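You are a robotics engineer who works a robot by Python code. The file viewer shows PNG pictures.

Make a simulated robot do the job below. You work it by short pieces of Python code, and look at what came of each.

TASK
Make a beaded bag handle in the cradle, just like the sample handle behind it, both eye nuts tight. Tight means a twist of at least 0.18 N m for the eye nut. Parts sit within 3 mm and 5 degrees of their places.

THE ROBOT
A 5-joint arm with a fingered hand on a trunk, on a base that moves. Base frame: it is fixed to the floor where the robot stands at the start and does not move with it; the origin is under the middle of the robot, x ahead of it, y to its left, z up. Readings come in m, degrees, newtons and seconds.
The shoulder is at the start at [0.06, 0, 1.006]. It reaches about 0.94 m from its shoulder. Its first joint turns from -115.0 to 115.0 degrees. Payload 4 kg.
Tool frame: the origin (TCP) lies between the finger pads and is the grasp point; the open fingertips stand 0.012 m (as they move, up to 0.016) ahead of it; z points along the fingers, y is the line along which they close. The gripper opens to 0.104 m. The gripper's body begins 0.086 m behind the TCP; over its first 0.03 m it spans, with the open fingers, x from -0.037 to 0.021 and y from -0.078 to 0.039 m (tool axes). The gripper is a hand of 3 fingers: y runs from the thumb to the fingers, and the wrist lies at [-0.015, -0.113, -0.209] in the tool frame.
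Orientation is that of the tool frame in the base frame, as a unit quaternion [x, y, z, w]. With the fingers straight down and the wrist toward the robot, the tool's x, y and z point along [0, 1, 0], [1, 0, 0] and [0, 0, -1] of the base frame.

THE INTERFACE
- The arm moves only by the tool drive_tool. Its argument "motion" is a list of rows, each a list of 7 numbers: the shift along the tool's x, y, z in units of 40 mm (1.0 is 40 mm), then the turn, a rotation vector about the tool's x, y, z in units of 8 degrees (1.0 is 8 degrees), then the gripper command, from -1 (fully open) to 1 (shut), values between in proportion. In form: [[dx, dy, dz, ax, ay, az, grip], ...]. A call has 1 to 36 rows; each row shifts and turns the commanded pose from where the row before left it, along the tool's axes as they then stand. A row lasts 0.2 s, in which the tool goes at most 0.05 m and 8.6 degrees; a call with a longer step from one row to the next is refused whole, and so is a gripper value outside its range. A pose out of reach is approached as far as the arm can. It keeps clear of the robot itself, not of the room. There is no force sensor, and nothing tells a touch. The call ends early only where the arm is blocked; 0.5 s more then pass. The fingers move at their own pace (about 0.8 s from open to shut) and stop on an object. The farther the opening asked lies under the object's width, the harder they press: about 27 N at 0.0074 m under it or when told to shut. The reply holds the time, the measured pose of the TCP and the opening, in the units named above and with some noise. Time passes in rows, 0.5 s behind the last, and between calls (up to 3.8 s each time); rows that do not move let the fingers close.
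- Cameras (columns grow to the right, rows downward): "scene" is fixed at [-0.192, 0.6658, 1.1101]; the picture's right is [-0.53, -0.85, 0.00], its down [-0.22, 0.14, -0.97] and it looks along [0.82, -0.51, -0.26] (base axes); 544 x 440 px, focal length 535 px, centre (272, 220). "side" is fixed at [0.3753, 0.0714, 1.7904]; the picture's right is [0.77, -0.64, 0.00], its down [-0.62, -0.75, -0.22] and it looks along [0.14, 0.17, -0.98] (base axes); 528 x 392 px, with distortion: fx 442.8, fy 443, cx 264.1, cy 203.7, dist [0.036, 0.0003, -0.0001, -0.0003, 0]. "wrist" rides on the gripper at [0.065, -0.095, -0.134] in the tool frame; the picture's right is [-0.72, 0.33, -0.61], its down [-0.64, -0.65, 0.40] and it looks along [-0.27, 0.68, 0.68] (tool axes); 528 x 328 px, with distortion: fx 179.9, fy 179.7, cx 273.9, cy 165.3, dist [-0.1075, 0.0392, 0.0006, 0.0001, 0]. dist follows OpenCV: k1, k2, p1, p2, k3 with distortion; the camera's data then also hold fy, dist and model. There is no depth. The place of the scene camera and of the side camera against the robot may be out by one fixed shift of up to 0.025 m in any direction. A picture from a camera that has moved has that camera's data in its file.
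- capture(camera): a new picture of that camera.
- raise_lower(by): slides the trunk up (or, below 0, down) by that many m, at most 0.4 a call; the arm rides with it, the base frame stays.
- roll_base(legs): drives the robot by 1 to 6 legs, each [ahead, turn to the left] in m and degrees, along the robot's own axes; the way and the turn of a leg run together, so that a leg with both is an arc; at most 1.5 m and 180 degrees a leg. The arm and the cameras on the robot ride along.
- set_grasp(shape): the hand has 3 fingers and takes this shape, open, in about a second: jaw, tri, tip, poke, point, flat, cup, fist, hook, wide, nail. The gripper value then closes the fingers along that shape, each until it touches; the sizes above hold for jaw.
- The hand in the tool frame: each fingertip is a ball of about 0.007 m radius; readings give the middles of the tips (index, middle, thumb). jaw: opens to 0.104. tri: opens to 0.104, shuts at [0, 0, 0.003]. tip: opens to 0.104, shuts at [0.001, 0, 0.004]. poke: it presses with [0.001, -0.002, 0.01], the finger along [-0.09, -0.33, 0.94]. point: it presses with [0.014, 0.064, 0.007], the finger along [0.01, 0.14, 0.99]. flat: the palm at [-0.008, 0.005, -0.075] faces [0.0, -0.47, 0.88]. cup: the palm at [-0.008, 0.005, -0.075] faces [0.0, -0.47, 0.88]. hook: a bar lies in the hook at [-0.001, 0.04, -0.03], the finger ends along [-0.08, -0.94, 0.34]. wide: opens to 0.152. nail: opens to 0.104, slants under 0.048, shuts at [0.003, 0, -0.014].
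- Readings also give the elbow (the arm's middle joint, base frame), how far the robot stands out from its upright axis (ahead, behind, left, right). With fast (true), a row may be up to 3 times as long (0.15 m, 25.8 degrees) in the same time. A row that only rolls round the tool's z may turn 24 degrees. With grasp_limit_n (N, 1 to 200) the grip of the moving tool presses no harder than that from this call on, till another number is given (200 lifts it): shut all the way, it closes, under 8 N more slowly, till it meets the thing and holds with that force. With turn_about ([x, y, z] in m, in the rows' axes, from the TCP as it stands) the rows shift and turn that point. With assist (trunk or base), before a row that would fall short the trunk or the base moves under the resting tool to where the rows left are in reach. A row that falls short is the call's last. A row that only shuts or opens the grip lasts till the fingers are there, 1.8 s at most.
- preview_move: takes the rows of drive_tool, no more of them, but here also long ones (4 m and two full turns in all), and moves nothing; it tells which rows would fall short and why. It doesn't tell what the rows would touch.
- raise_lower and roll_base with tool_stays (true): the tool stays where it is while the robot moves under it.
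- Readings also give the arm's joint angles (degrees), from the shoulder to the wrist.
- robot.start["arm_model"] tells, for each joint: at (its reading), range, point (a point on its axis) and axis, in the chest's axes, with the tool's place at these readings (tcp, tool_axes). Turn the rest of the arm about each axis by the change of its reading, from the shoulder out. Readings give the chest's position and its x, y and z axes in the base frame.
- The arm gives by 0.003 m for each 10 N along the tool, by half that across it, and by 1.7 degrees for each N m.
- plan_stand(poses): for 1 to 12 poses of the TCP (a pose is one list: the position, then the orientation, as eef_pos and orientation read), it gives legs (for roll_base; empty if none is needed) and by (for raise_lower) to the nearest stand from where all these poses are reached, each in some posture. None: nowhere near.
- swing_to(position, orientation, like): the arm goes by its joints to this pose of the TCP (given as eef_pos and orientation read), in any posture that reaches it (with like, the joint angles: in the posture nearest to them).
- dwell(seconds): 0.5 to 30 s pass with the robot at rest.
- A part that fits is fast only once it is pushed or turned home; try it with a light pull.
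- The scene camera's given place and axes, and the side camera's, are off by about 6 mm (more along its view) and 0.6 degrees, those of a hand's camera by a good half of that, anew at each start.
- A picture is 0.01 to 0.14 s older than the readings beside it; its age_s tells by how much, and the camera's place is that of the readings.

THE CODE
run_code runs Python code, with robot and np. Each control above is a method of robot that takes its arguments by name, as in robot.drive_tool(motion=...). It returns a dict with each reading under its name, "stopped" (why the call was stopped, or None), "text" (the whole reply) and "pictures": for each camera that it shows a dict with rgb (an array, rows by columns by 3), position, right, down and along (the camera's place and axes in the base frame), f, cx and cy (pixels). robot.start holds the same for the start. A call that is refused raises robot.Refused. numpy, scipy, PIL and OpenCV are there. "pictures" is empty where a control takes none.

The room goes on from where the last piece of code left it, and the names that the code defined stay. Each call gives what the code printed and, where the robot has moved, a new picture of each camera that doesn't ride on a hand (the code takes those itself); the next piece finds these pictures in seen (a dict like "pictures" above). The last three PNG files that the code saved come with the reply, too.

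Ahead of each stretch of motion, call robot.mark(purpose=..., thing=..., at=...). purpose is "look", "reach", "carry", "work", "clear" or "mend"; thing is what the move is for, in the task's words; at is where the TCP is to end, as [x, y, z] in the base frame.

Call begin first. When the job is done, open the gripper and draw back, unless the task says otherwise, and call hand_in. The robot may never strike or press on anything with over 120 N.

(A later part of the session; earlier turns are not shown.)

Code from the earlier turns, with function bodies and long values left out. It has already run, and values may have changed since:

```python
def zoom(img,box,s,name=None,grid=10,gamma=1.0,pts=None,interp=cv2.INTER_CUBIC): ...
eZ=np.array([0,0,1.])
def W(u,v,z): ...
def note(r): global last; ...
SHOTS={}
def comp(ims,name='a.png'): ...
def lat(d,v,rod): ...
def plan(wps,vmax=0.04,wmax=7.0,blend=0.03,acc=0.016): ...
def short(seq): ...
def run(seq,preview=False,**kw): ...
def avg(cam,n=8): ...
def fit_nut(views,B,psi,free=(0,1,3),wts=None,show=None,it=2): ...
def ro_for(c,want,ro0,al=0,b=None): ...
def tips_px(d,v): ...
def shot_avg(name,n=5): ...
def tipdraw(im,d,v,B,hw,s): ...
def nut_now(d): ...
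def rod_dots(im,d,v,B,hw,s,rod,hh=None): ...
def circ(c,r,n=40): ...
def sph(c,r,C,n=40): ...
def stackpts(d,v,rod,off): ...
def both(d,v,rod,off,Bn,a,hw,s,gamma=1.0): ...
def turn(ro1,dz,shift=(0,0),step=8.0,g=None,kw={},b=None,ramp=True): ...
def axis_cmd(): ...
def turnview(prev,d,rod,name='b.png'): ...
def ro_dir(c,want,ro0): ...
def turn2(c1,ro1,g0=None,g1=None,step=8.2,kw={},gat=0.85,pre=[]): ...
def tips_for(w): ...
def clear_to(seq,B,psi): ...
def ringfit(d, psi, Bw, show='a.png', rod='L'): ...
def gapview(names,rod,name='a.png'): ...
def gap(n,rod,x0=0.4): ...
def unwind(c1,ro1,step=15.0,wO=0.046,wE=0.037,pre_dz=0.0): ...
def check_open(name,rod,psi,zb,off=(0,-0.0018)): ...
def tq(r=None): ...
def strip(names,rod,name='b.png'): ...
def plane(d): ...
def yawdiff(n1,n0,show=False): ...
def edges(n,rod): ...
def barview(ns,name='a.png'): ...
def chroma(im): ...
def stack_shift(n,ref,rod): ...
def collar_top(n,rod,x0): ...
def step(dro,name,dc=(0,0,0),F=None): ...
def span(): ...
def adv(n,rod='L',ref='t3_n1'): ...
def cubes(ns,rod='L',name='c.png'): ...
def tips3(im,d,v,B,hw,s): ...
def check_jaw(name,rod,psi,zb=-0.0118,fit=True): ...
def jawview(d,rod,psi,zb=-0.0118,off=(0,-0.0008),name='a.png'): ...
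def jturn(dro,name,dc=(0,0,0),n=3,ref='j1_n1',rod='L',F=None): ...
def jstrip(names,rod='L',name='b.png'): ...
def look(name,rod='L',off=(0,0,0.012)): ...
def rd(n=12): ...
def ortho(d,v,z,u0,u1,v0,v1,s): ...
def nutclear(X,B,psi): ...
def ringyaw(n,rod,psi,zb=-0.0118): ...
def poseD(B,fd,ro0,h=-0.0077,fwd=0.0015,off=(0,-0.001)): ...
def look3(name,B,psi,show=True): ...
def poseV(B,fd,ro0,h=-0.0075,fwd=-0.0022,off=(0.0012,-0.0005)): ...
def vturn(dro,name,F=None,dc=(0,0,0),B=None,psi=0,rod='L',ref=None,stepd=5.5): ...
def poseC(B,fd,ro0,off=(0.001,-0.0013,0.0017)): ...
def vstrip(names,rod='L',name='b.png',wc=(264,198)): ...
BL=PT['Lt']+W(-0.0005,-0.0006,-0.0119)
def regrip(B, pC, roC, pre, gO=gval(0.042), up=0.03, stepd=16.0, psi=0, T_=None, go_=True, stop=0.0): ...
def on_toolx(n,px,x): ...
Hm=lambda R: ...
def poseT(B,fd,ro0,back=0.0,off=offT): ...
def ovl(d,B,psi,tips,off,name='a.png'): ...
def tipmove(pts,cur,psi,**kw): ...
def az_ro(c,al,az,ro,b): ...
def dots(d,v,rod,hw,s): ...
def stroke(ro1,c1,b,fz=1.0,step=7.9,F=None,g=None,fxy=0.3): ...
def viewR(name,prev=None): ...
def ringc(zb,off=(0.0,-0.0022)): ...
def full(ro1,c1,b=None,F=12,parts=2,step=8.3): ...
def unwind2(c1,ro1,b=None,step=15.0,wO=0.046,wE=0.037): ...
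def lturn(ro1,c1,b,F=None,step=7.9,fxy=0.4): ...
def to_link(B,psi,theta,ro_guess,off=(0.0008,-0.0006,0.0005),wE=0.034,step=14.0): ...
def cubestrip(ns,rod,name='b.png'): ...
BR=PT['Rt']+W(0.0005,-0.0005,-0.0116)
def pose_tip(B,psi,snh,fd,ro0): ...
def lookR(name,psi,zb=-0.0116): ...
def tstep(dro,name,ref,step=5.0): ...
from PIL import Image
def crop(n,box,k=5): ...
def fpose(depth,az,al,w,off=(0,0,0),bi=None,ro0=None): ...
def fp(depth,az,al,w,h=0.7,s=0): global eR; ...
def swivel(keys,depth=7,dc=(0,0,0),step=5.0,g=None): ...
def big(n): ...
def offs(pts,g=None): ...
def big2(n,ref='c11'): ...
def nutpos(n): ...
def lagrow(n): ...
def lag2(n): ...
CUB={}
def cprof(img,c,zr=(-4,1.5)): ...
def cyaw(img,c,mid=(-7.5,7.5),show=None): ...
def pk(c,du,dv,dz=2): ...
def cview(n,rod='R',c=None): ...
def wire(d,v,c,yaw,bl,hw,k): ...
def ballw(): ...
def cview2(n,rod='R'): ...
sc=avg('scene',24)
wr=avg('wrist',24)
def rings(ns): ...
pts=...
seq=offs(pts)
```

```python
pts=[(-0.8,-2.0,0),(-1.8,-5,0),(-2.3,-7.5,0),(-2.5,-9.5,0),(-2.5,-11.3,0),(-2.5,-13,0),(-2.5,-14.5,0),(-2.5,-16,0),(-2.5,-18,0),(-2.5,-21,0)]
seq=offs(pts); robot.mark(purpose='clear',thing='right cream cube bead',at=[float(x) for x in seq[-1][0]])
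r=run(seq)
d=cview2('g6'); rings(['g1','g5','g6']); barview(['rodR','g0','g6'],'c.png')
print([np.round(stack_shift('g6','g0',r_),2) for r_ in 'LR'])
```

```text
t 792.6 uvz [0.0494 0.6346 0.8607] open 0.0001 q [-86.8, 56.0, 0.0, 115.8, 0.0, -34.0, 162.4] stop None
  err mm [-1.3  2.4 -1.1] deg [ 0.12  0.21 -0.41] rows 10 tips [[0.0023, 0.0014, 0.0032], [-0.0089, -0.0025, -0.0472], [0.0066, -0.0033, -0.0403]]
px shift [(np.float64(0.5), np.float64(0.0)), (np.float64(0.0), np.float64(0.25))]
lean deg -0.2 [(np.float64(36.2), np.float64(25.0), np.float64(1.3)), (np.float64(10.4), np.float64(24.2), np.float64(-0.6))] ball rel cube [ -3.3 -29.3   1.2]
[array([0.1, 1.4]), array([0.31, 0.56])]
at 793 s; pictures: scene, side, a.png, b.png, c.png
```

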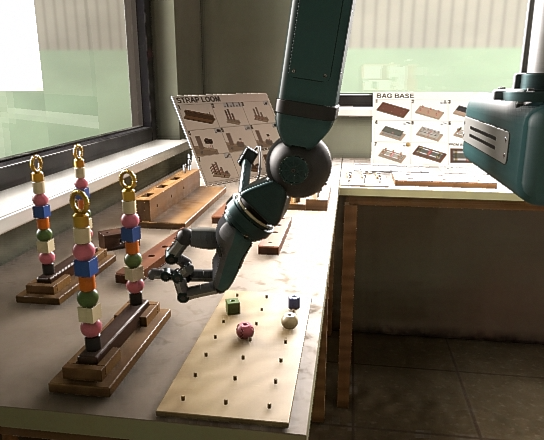

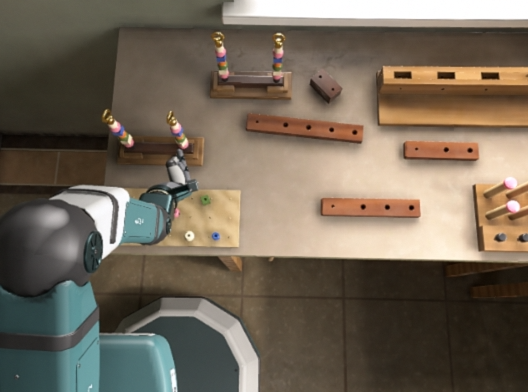

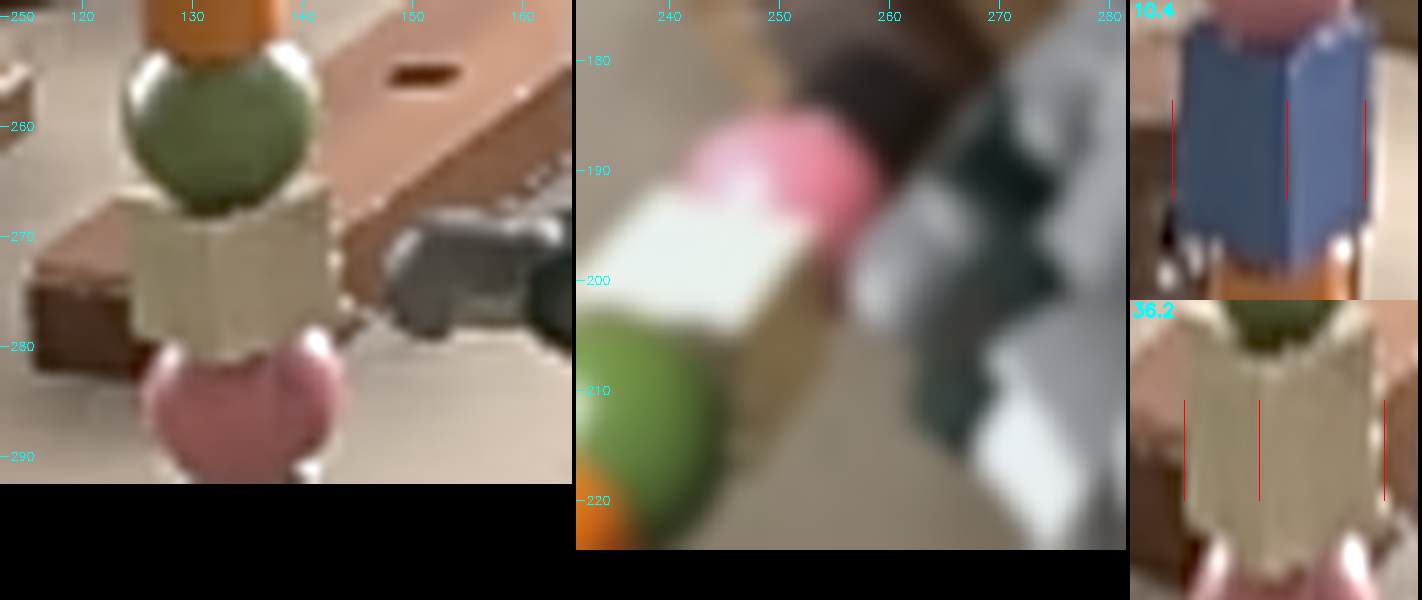

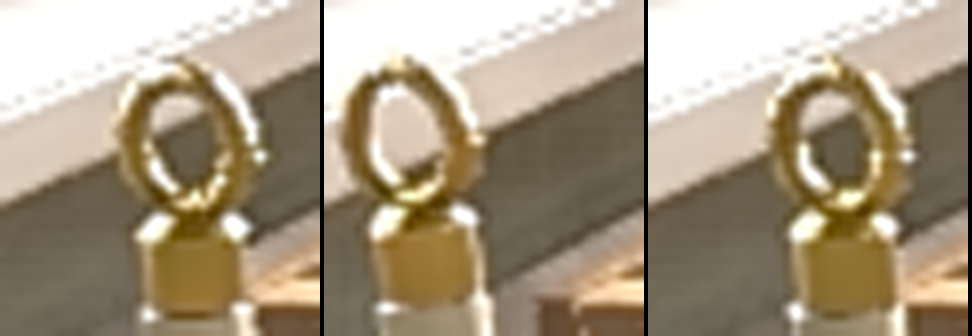

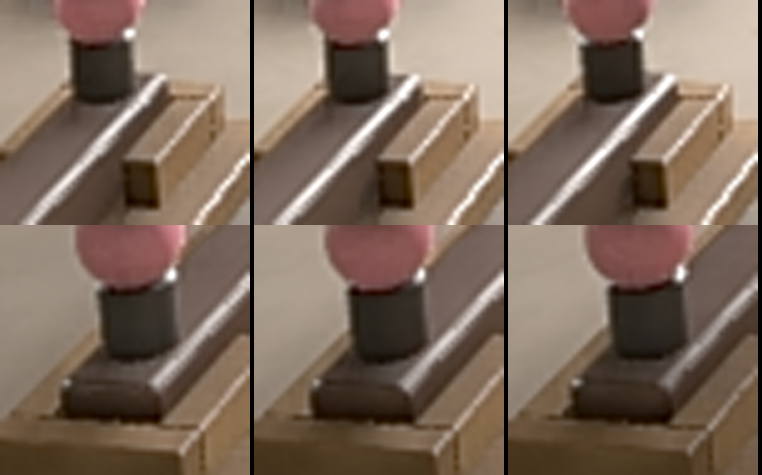

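```python
keys=list(SHOTS.keys()); i0=keys.index('k5_n1'); i1=keys.index('f10')
ns=keys[i0:i1+1]
for n in ns:
    try:
        s=SHOTS[n]; sh=stack_shift(n,'u7_n1','L'); o=[]
        for kk,fr in(('cream',0.42),('blue',0.75)):
            c=CUB['L'+kk]+lat(s,'scene','L')*sh[1]/1000*fr+eZ*sh[0]/1000
            o.append(float(cyaw(s['scene'],c,mid=(-8,8))[0]))
        print(n,s['r']['t'],'ro',s['r']['joint angles'][6],'open',s['r']['opening'],'cream,blue',o)
    except Exception as e: print(n,e)
cubestrip(keys[keys.index('k9_n1'):keys.index('c7_n1')+1][:19],'L','a.png')
```

```text
k5_n1 403.9 ro -3.7 open 0.0361 cream,blue [2.8, 33.5]
k6_n1 423.9 ro -34.6 open 0.0349 cream,blue [8.0, 33.1]
k7_n1 439.3 ro -34.8 open 0.0315 cream,blue [4.4, 34.2]
k8_n1 454.6 ro -34.8 open 0.0339 cream,blue [3.8, 33.7]
k9_n1 458.0 ro 23.7 open 0.0333 cream,blue [7.3, 30.7]
q0_n1 462.9 ro 78.4 open 0.0363 cream,blue [7.8, 31.1]
q1_n1 464.4 ro 78.4 open 0.0214 cream,blue [2.0, 31.7]
q2_n1 465.8 ro 98.4 open 0.0215 cream,blue [8.7, 32.3]
q3_n1 467.3 ro 98.4 open 0.0426 cream,blue [2.0, 31.6]
q4_n1 473.7 ro 19.6 open 0.0397 cream,blue [2.0, 31.6]
q5_n1 475.3 ro 19.5 open 0.0119 cream,blue [13.9, 43.4]
q6_n1 493.8 ro 19.6 open 0.0036 cream,blue [33.2, -14.2]
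q7_n1 519.4 ro 19.5 open 0.0046 cream,blue [-30.9, 11.3]
v0_n1 522.6 ro 35.9 open 0.0417 cream,blue [-29.7, 10.8]
v1_n1 524.1 ro 35.8 open 0.0168 cream,blue [-29.7, 11.2]
v2_n1 526.2 ro 52.1 open 0.0131 cream,blue [-28.4, 14.3]
v3_n1 527.6 ro 67.9 open 0.006 cream,blue [-28.5, 16.8]
v4_n1 529.8 ro 67.9 open 0.0437 cream,blue [-29.1, 15.1]
c0_n1 534.8 ro 28.5 open 0.0388 cream,blue [-28.9, 14.9]
c1_n1 536.5 ro 28.5 open 0.0152 cream,blue [-29.7, 15.9]
c2_n1 538.0 ro 52.4 open 0.0136 cream,blue [-27.9, 15.1]
c3_n1 539.5 ro 72.3 open 0.0087 cream,blue [-28.8, 29.3]
c4_n1 540.7 ro 90.4 open 0.0081 cream,blue [-20.4, 41.9]
c5_n1 542.4 ro 116.2 open 0.008 cream,blue [-17.6, 51.6]
c6_n1 544.0 ro 142.5 open 0.0065 cream,blue [-11.4, -28.5]
c7_n1 545.7 ro 168.2 open 0.0053 cream,blue [-8.0, -20.3]
d0_n1 551.6 ro -65.0 open 0.0414 cream,blue [-6.2, -20.0]
d1_n1 562.6 ro -65.0 open 0.0218 cream,blue [-10.4, -29.4]
d2_n1 577.9 ro -65.0 open 0.0249 cream,blue [-5.8, -30.3]
d3_n1 579.4 ro -64.6 open 0.0129 cream,blue [-9.4, -29.9]
d4_n1 580.7 ro -65.0 open 0.0181 cream,blue [-9.6, -28.9]
d5_n1 582.2 ro -65.0 open 0.0161 cream,blue [-10.4, -28.3]
d6_n1 583.3 ro -53.2 open 0.0134 cream,blue [-10.4, -16.7]
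d7_n1 586.2 ro -47.7 open 0.0326 cream,blue [-9.1, -17.5]
e0 586.2 ro -47.7 open 0.0326 cream,blue [-8.8, -17.6]
e1 588.3 ro -47.7 open 0.0142 cream,blue [-9.2, -17.4]
e2 589.7 ro -29.8 open 0.0084 cream,blue [-5.1, -16.9]
e3 590.8 ro -23.9 open 0.0062 cream,blue [-5.8, -16.6]
e4 591.9 ro -17.0 open 0.0056 cream,blue [-4.6, -15.0]
e5 593.0 ro -10.7 open 0.0053 cream,blue [-7.3, -12.4]
e6 594.8 ro -26.6 open 0.0403 cream,blue [-2.7, -12.9]
f0 598.1 ro -75.1 open 0.0121 cream,blue [-3.2, -12.8]
f1 600.2 ro -76.4 open 0.0161 cream,blue [-3.6, -10.6]
f2 601.9 ro -74.9 open 0.017 cream,blue [-6.4, -13.4]
f3 602.9 ro -75.0 open 0.0171 cream,blue [-6.6, -13.7]
f4 604.1 ro -74.7 open 0.0131 cream,blue [-3.2, -12.7]
f5 605.4 ro -75.1 open 0.018 cream,blue [-5.1, -12.1]
f6 607.0 ro -51.0 open 0.0153 cream,blue [-4.3, -12.6]
f7 608.4 ro -42.1 open 0.0147 cream,blue [-4.2, -10.8]
f8 609.8 ro -27.4 open 0.0167 cream,blue [3.3, -4.7]
f9 611.1 ro -17.5 open 0.0148 cream,blue [2.9, 2.7]
f10 613.9 ro -47.8 open 0.017 cream,blue [10.8, 24.5]
at 793 s; pictures: a.png
```

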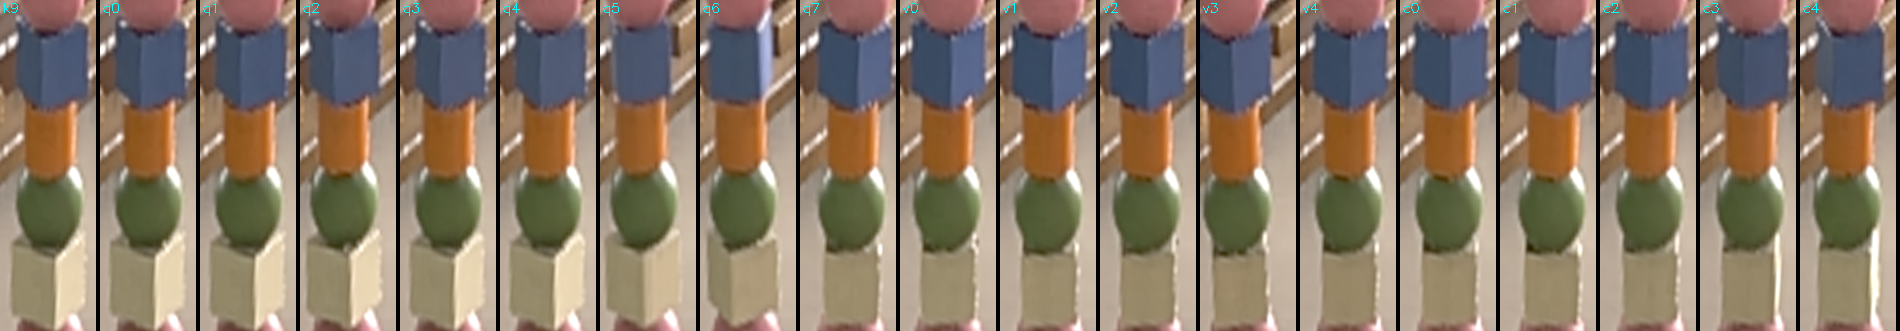

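```python
wps=[(W(0.054,0.590,0.875),42,162,-1.0,0.03),(W(0.070,0.545,0.990),40,160,-1.0)]
seq=plan(wps,vmax=0.04,acc=0.012); print(short(seq)); assert short(seq) is None
robot.mark(purpose='clear',thing='beaded bag handle',at=[float(x) for x in seq[-1][0]])
r=run(seq)
r=note(robot.set_grasp(shape='jaw')); print(r['opening'],r['fingertips'])
d=shot_avg('end',16); d['side']=avg('side',12)
print('shift vs seated',[np.round(stack_shift('end','rodR',r_),2) for r_ in 'LR'])
for k,c in CUB.items(): print(k,cyaw(d['scene'],c)[:3])
BfR,aR=fit_nut([(d,'scene',22),(d,'side',12)],BR,68,free=(0,1,2,3))
BfL,aL=fit_nut([(d,'scene',22),(d,'side',12)],BL,68,free=(0,1,2,3))
comp([zoom(d['scene'],(15,135,185,400),4,grid=0,gamma=0.75),zoom(d['side'],(90,20,310,255),4,grid=0,gamma=0.9)],'a.png')
Image.fromarray(np.clip(d['wrist'],0,255).astype(np.uint8)).resize((1056,656),Image.BICUBIC).save('c.png')
comp([zoom(SHOTS[list(SHOTS.keys())[0]]['side'],(90,10,528,270),2,grid=0),zoom(d['side'],(90,10,528,270),2,grid=0)],'b.png')
```

```text
None
t 794.6 uvz [0.0678 0.5453 0.9882] open 0.0001 q [-83.9, 27.5, 0.0, 139.3, 0.0, -27.2, 160.2] stop None
  err mm [-2.2  0.3 -1.8] deg [0.28 0.04 0.06] rows 9 tips [[0.0023, 0.0014, 0.0032], [-0.0089, -0.0025, -0.0472], [0.0066, -0.0033, -0.0403]]
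t 795.5 uvz [0.0678 0.5454 0.988 ] open 0.0955 q [-83.9, 27.6, 0.0, 139.2, 0.0, -27.2, 160.2] stop None
0.0955 [[0.0069, 0.0548, 0.0042], [-0.0113, 0.0518, 0.0041], [-0.0007, -0.0562, 0.0032]]
shift vs seated [array([-0.06,  0.72]), array([-0.26,  0.19])]
Lcream (np.float64(3.4), np.float64(23.3), np.float64(0.8))
Lblue (np.float64(3.0), np.float64(23.8), np.float64(1.7))
Rcream (np.float64(35.5), np.float64(25.1), np.float64(1.5))
Rblue (np.float64(9.9), np.float64(24.6), np.float64(-0.5))
nut [0.0547 0.6662 0.9555] yaw,tilt [69.1  0.   0. ] mse 0.399
nut [-0.0689  0.6666  0.9558] yaw,tilt [66.6  0.   0. ] mse 0.46
at 826 s; pictures: scene, side, a.png, c.png, b.png
```

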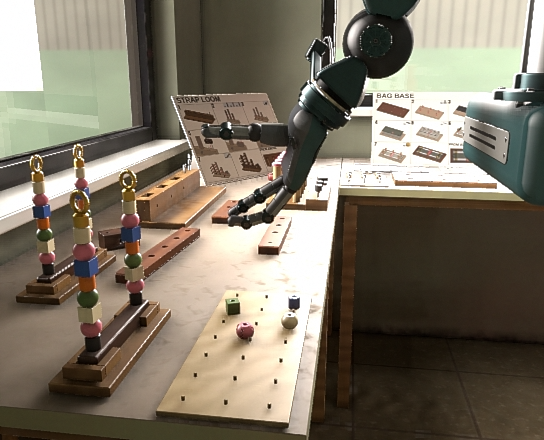

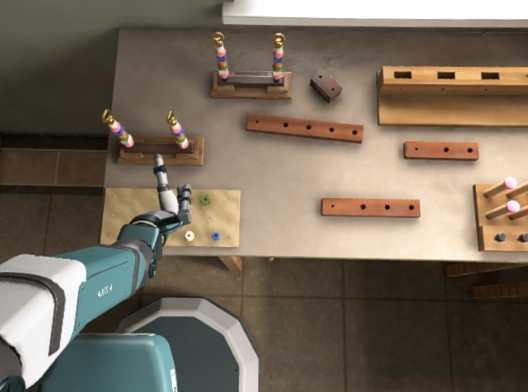

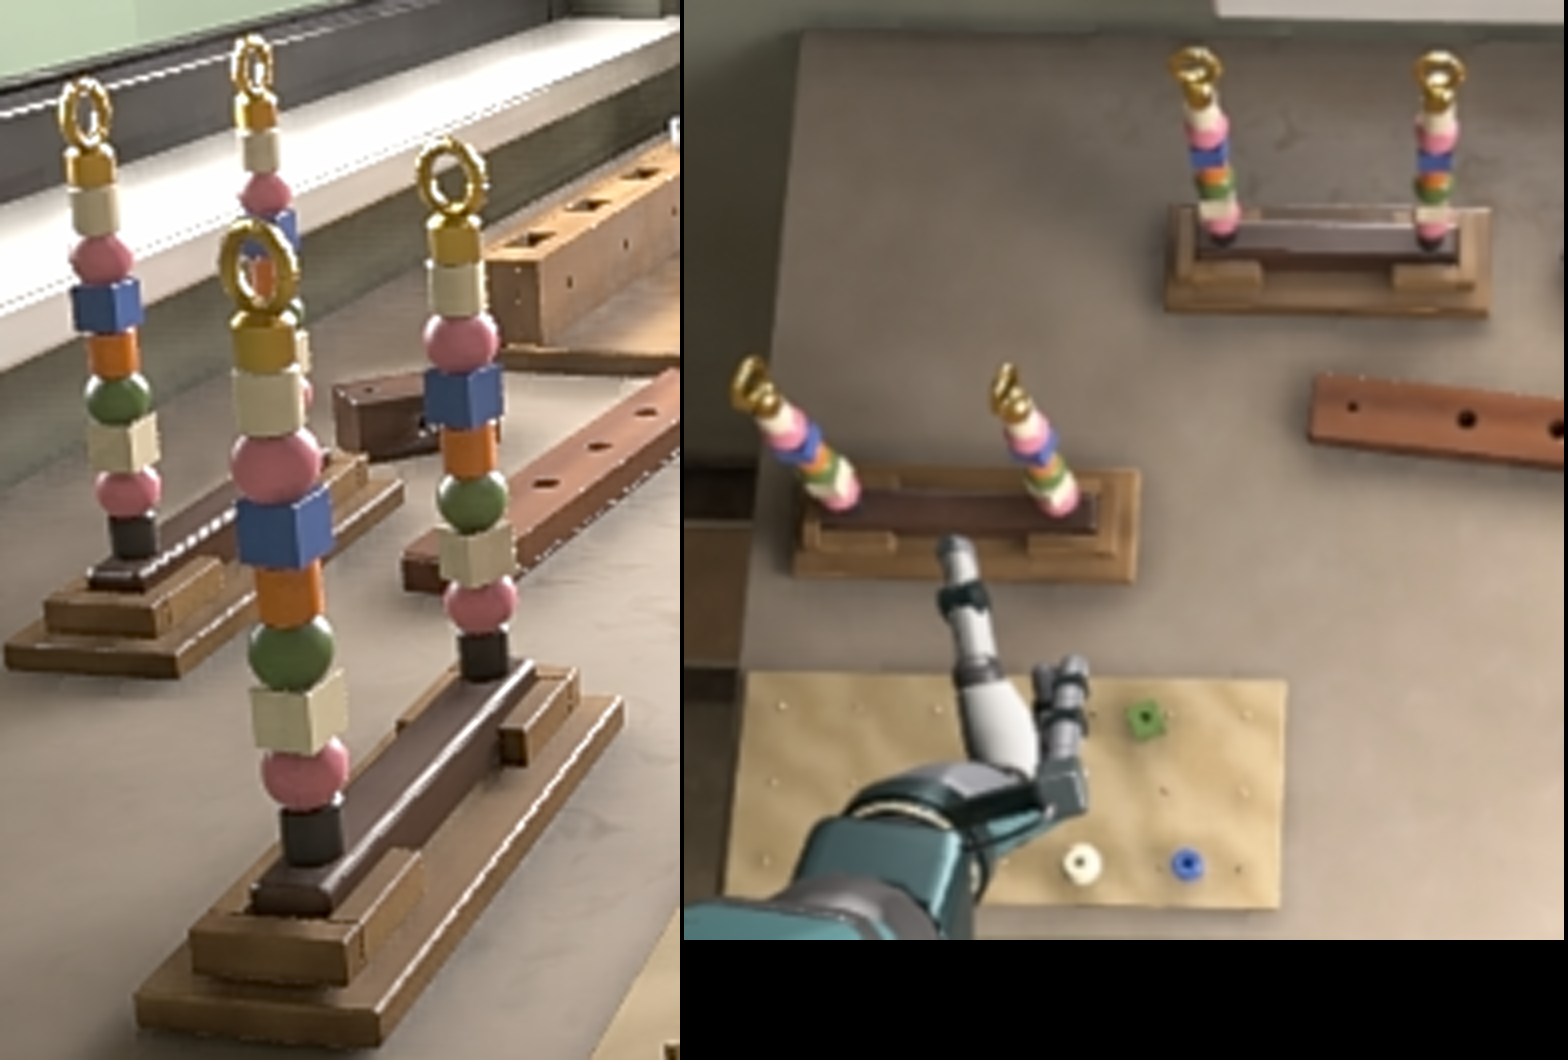

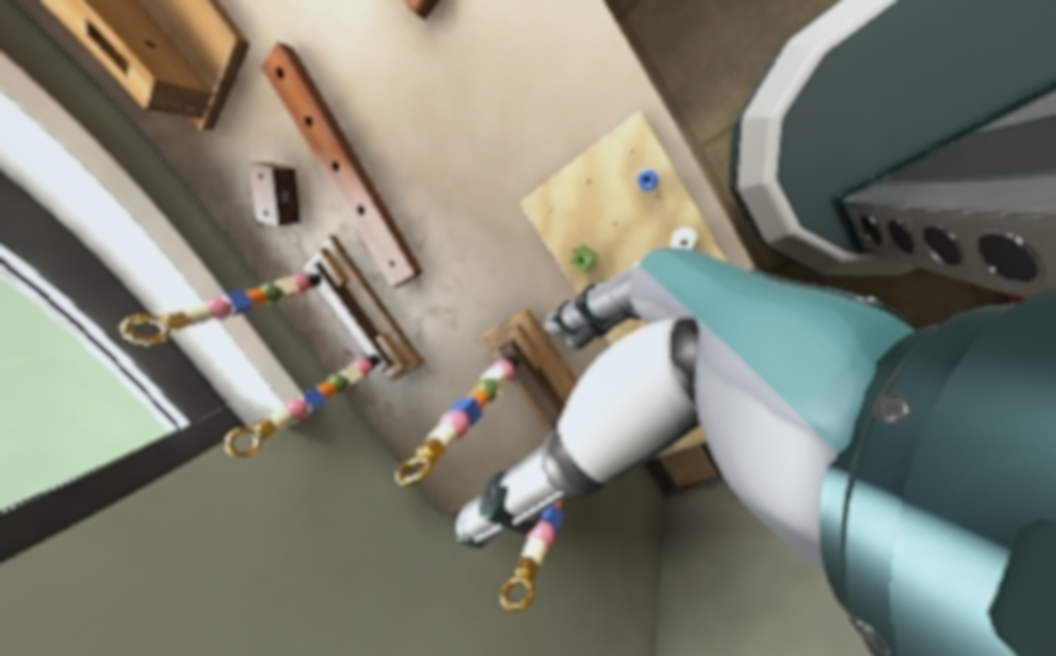

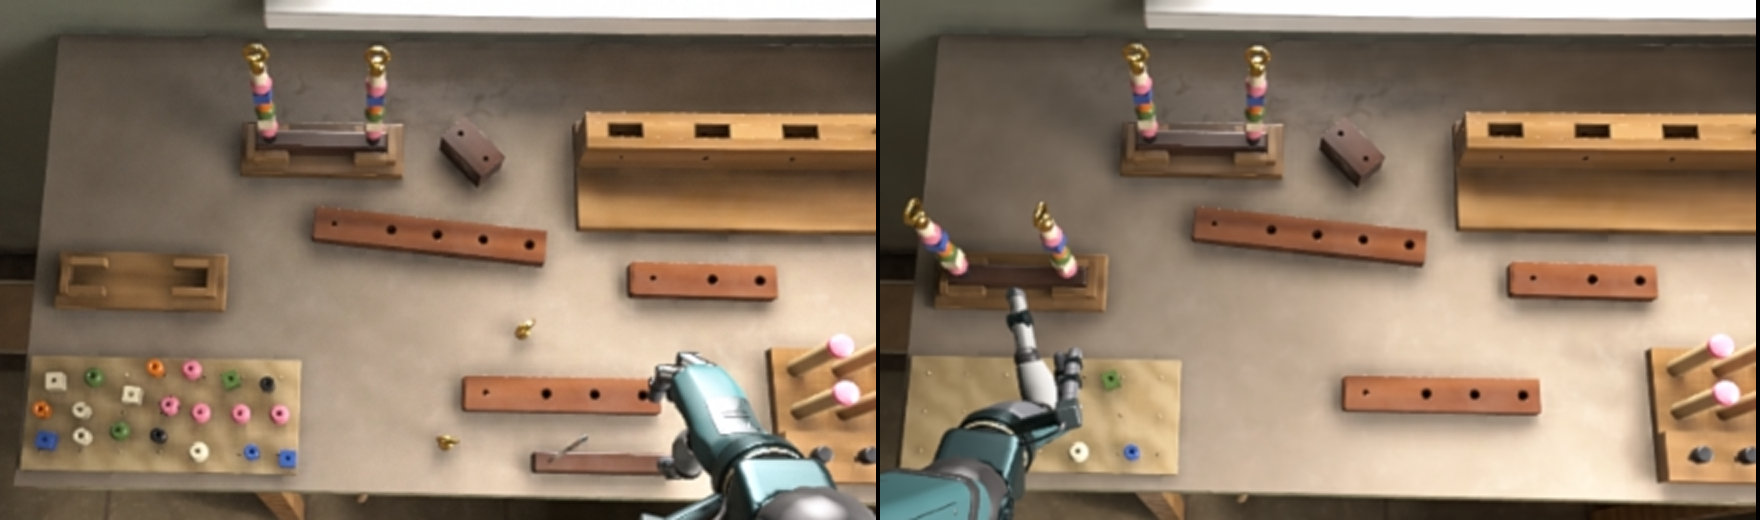

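Request:
hand_in()

```text
Handed in.
```

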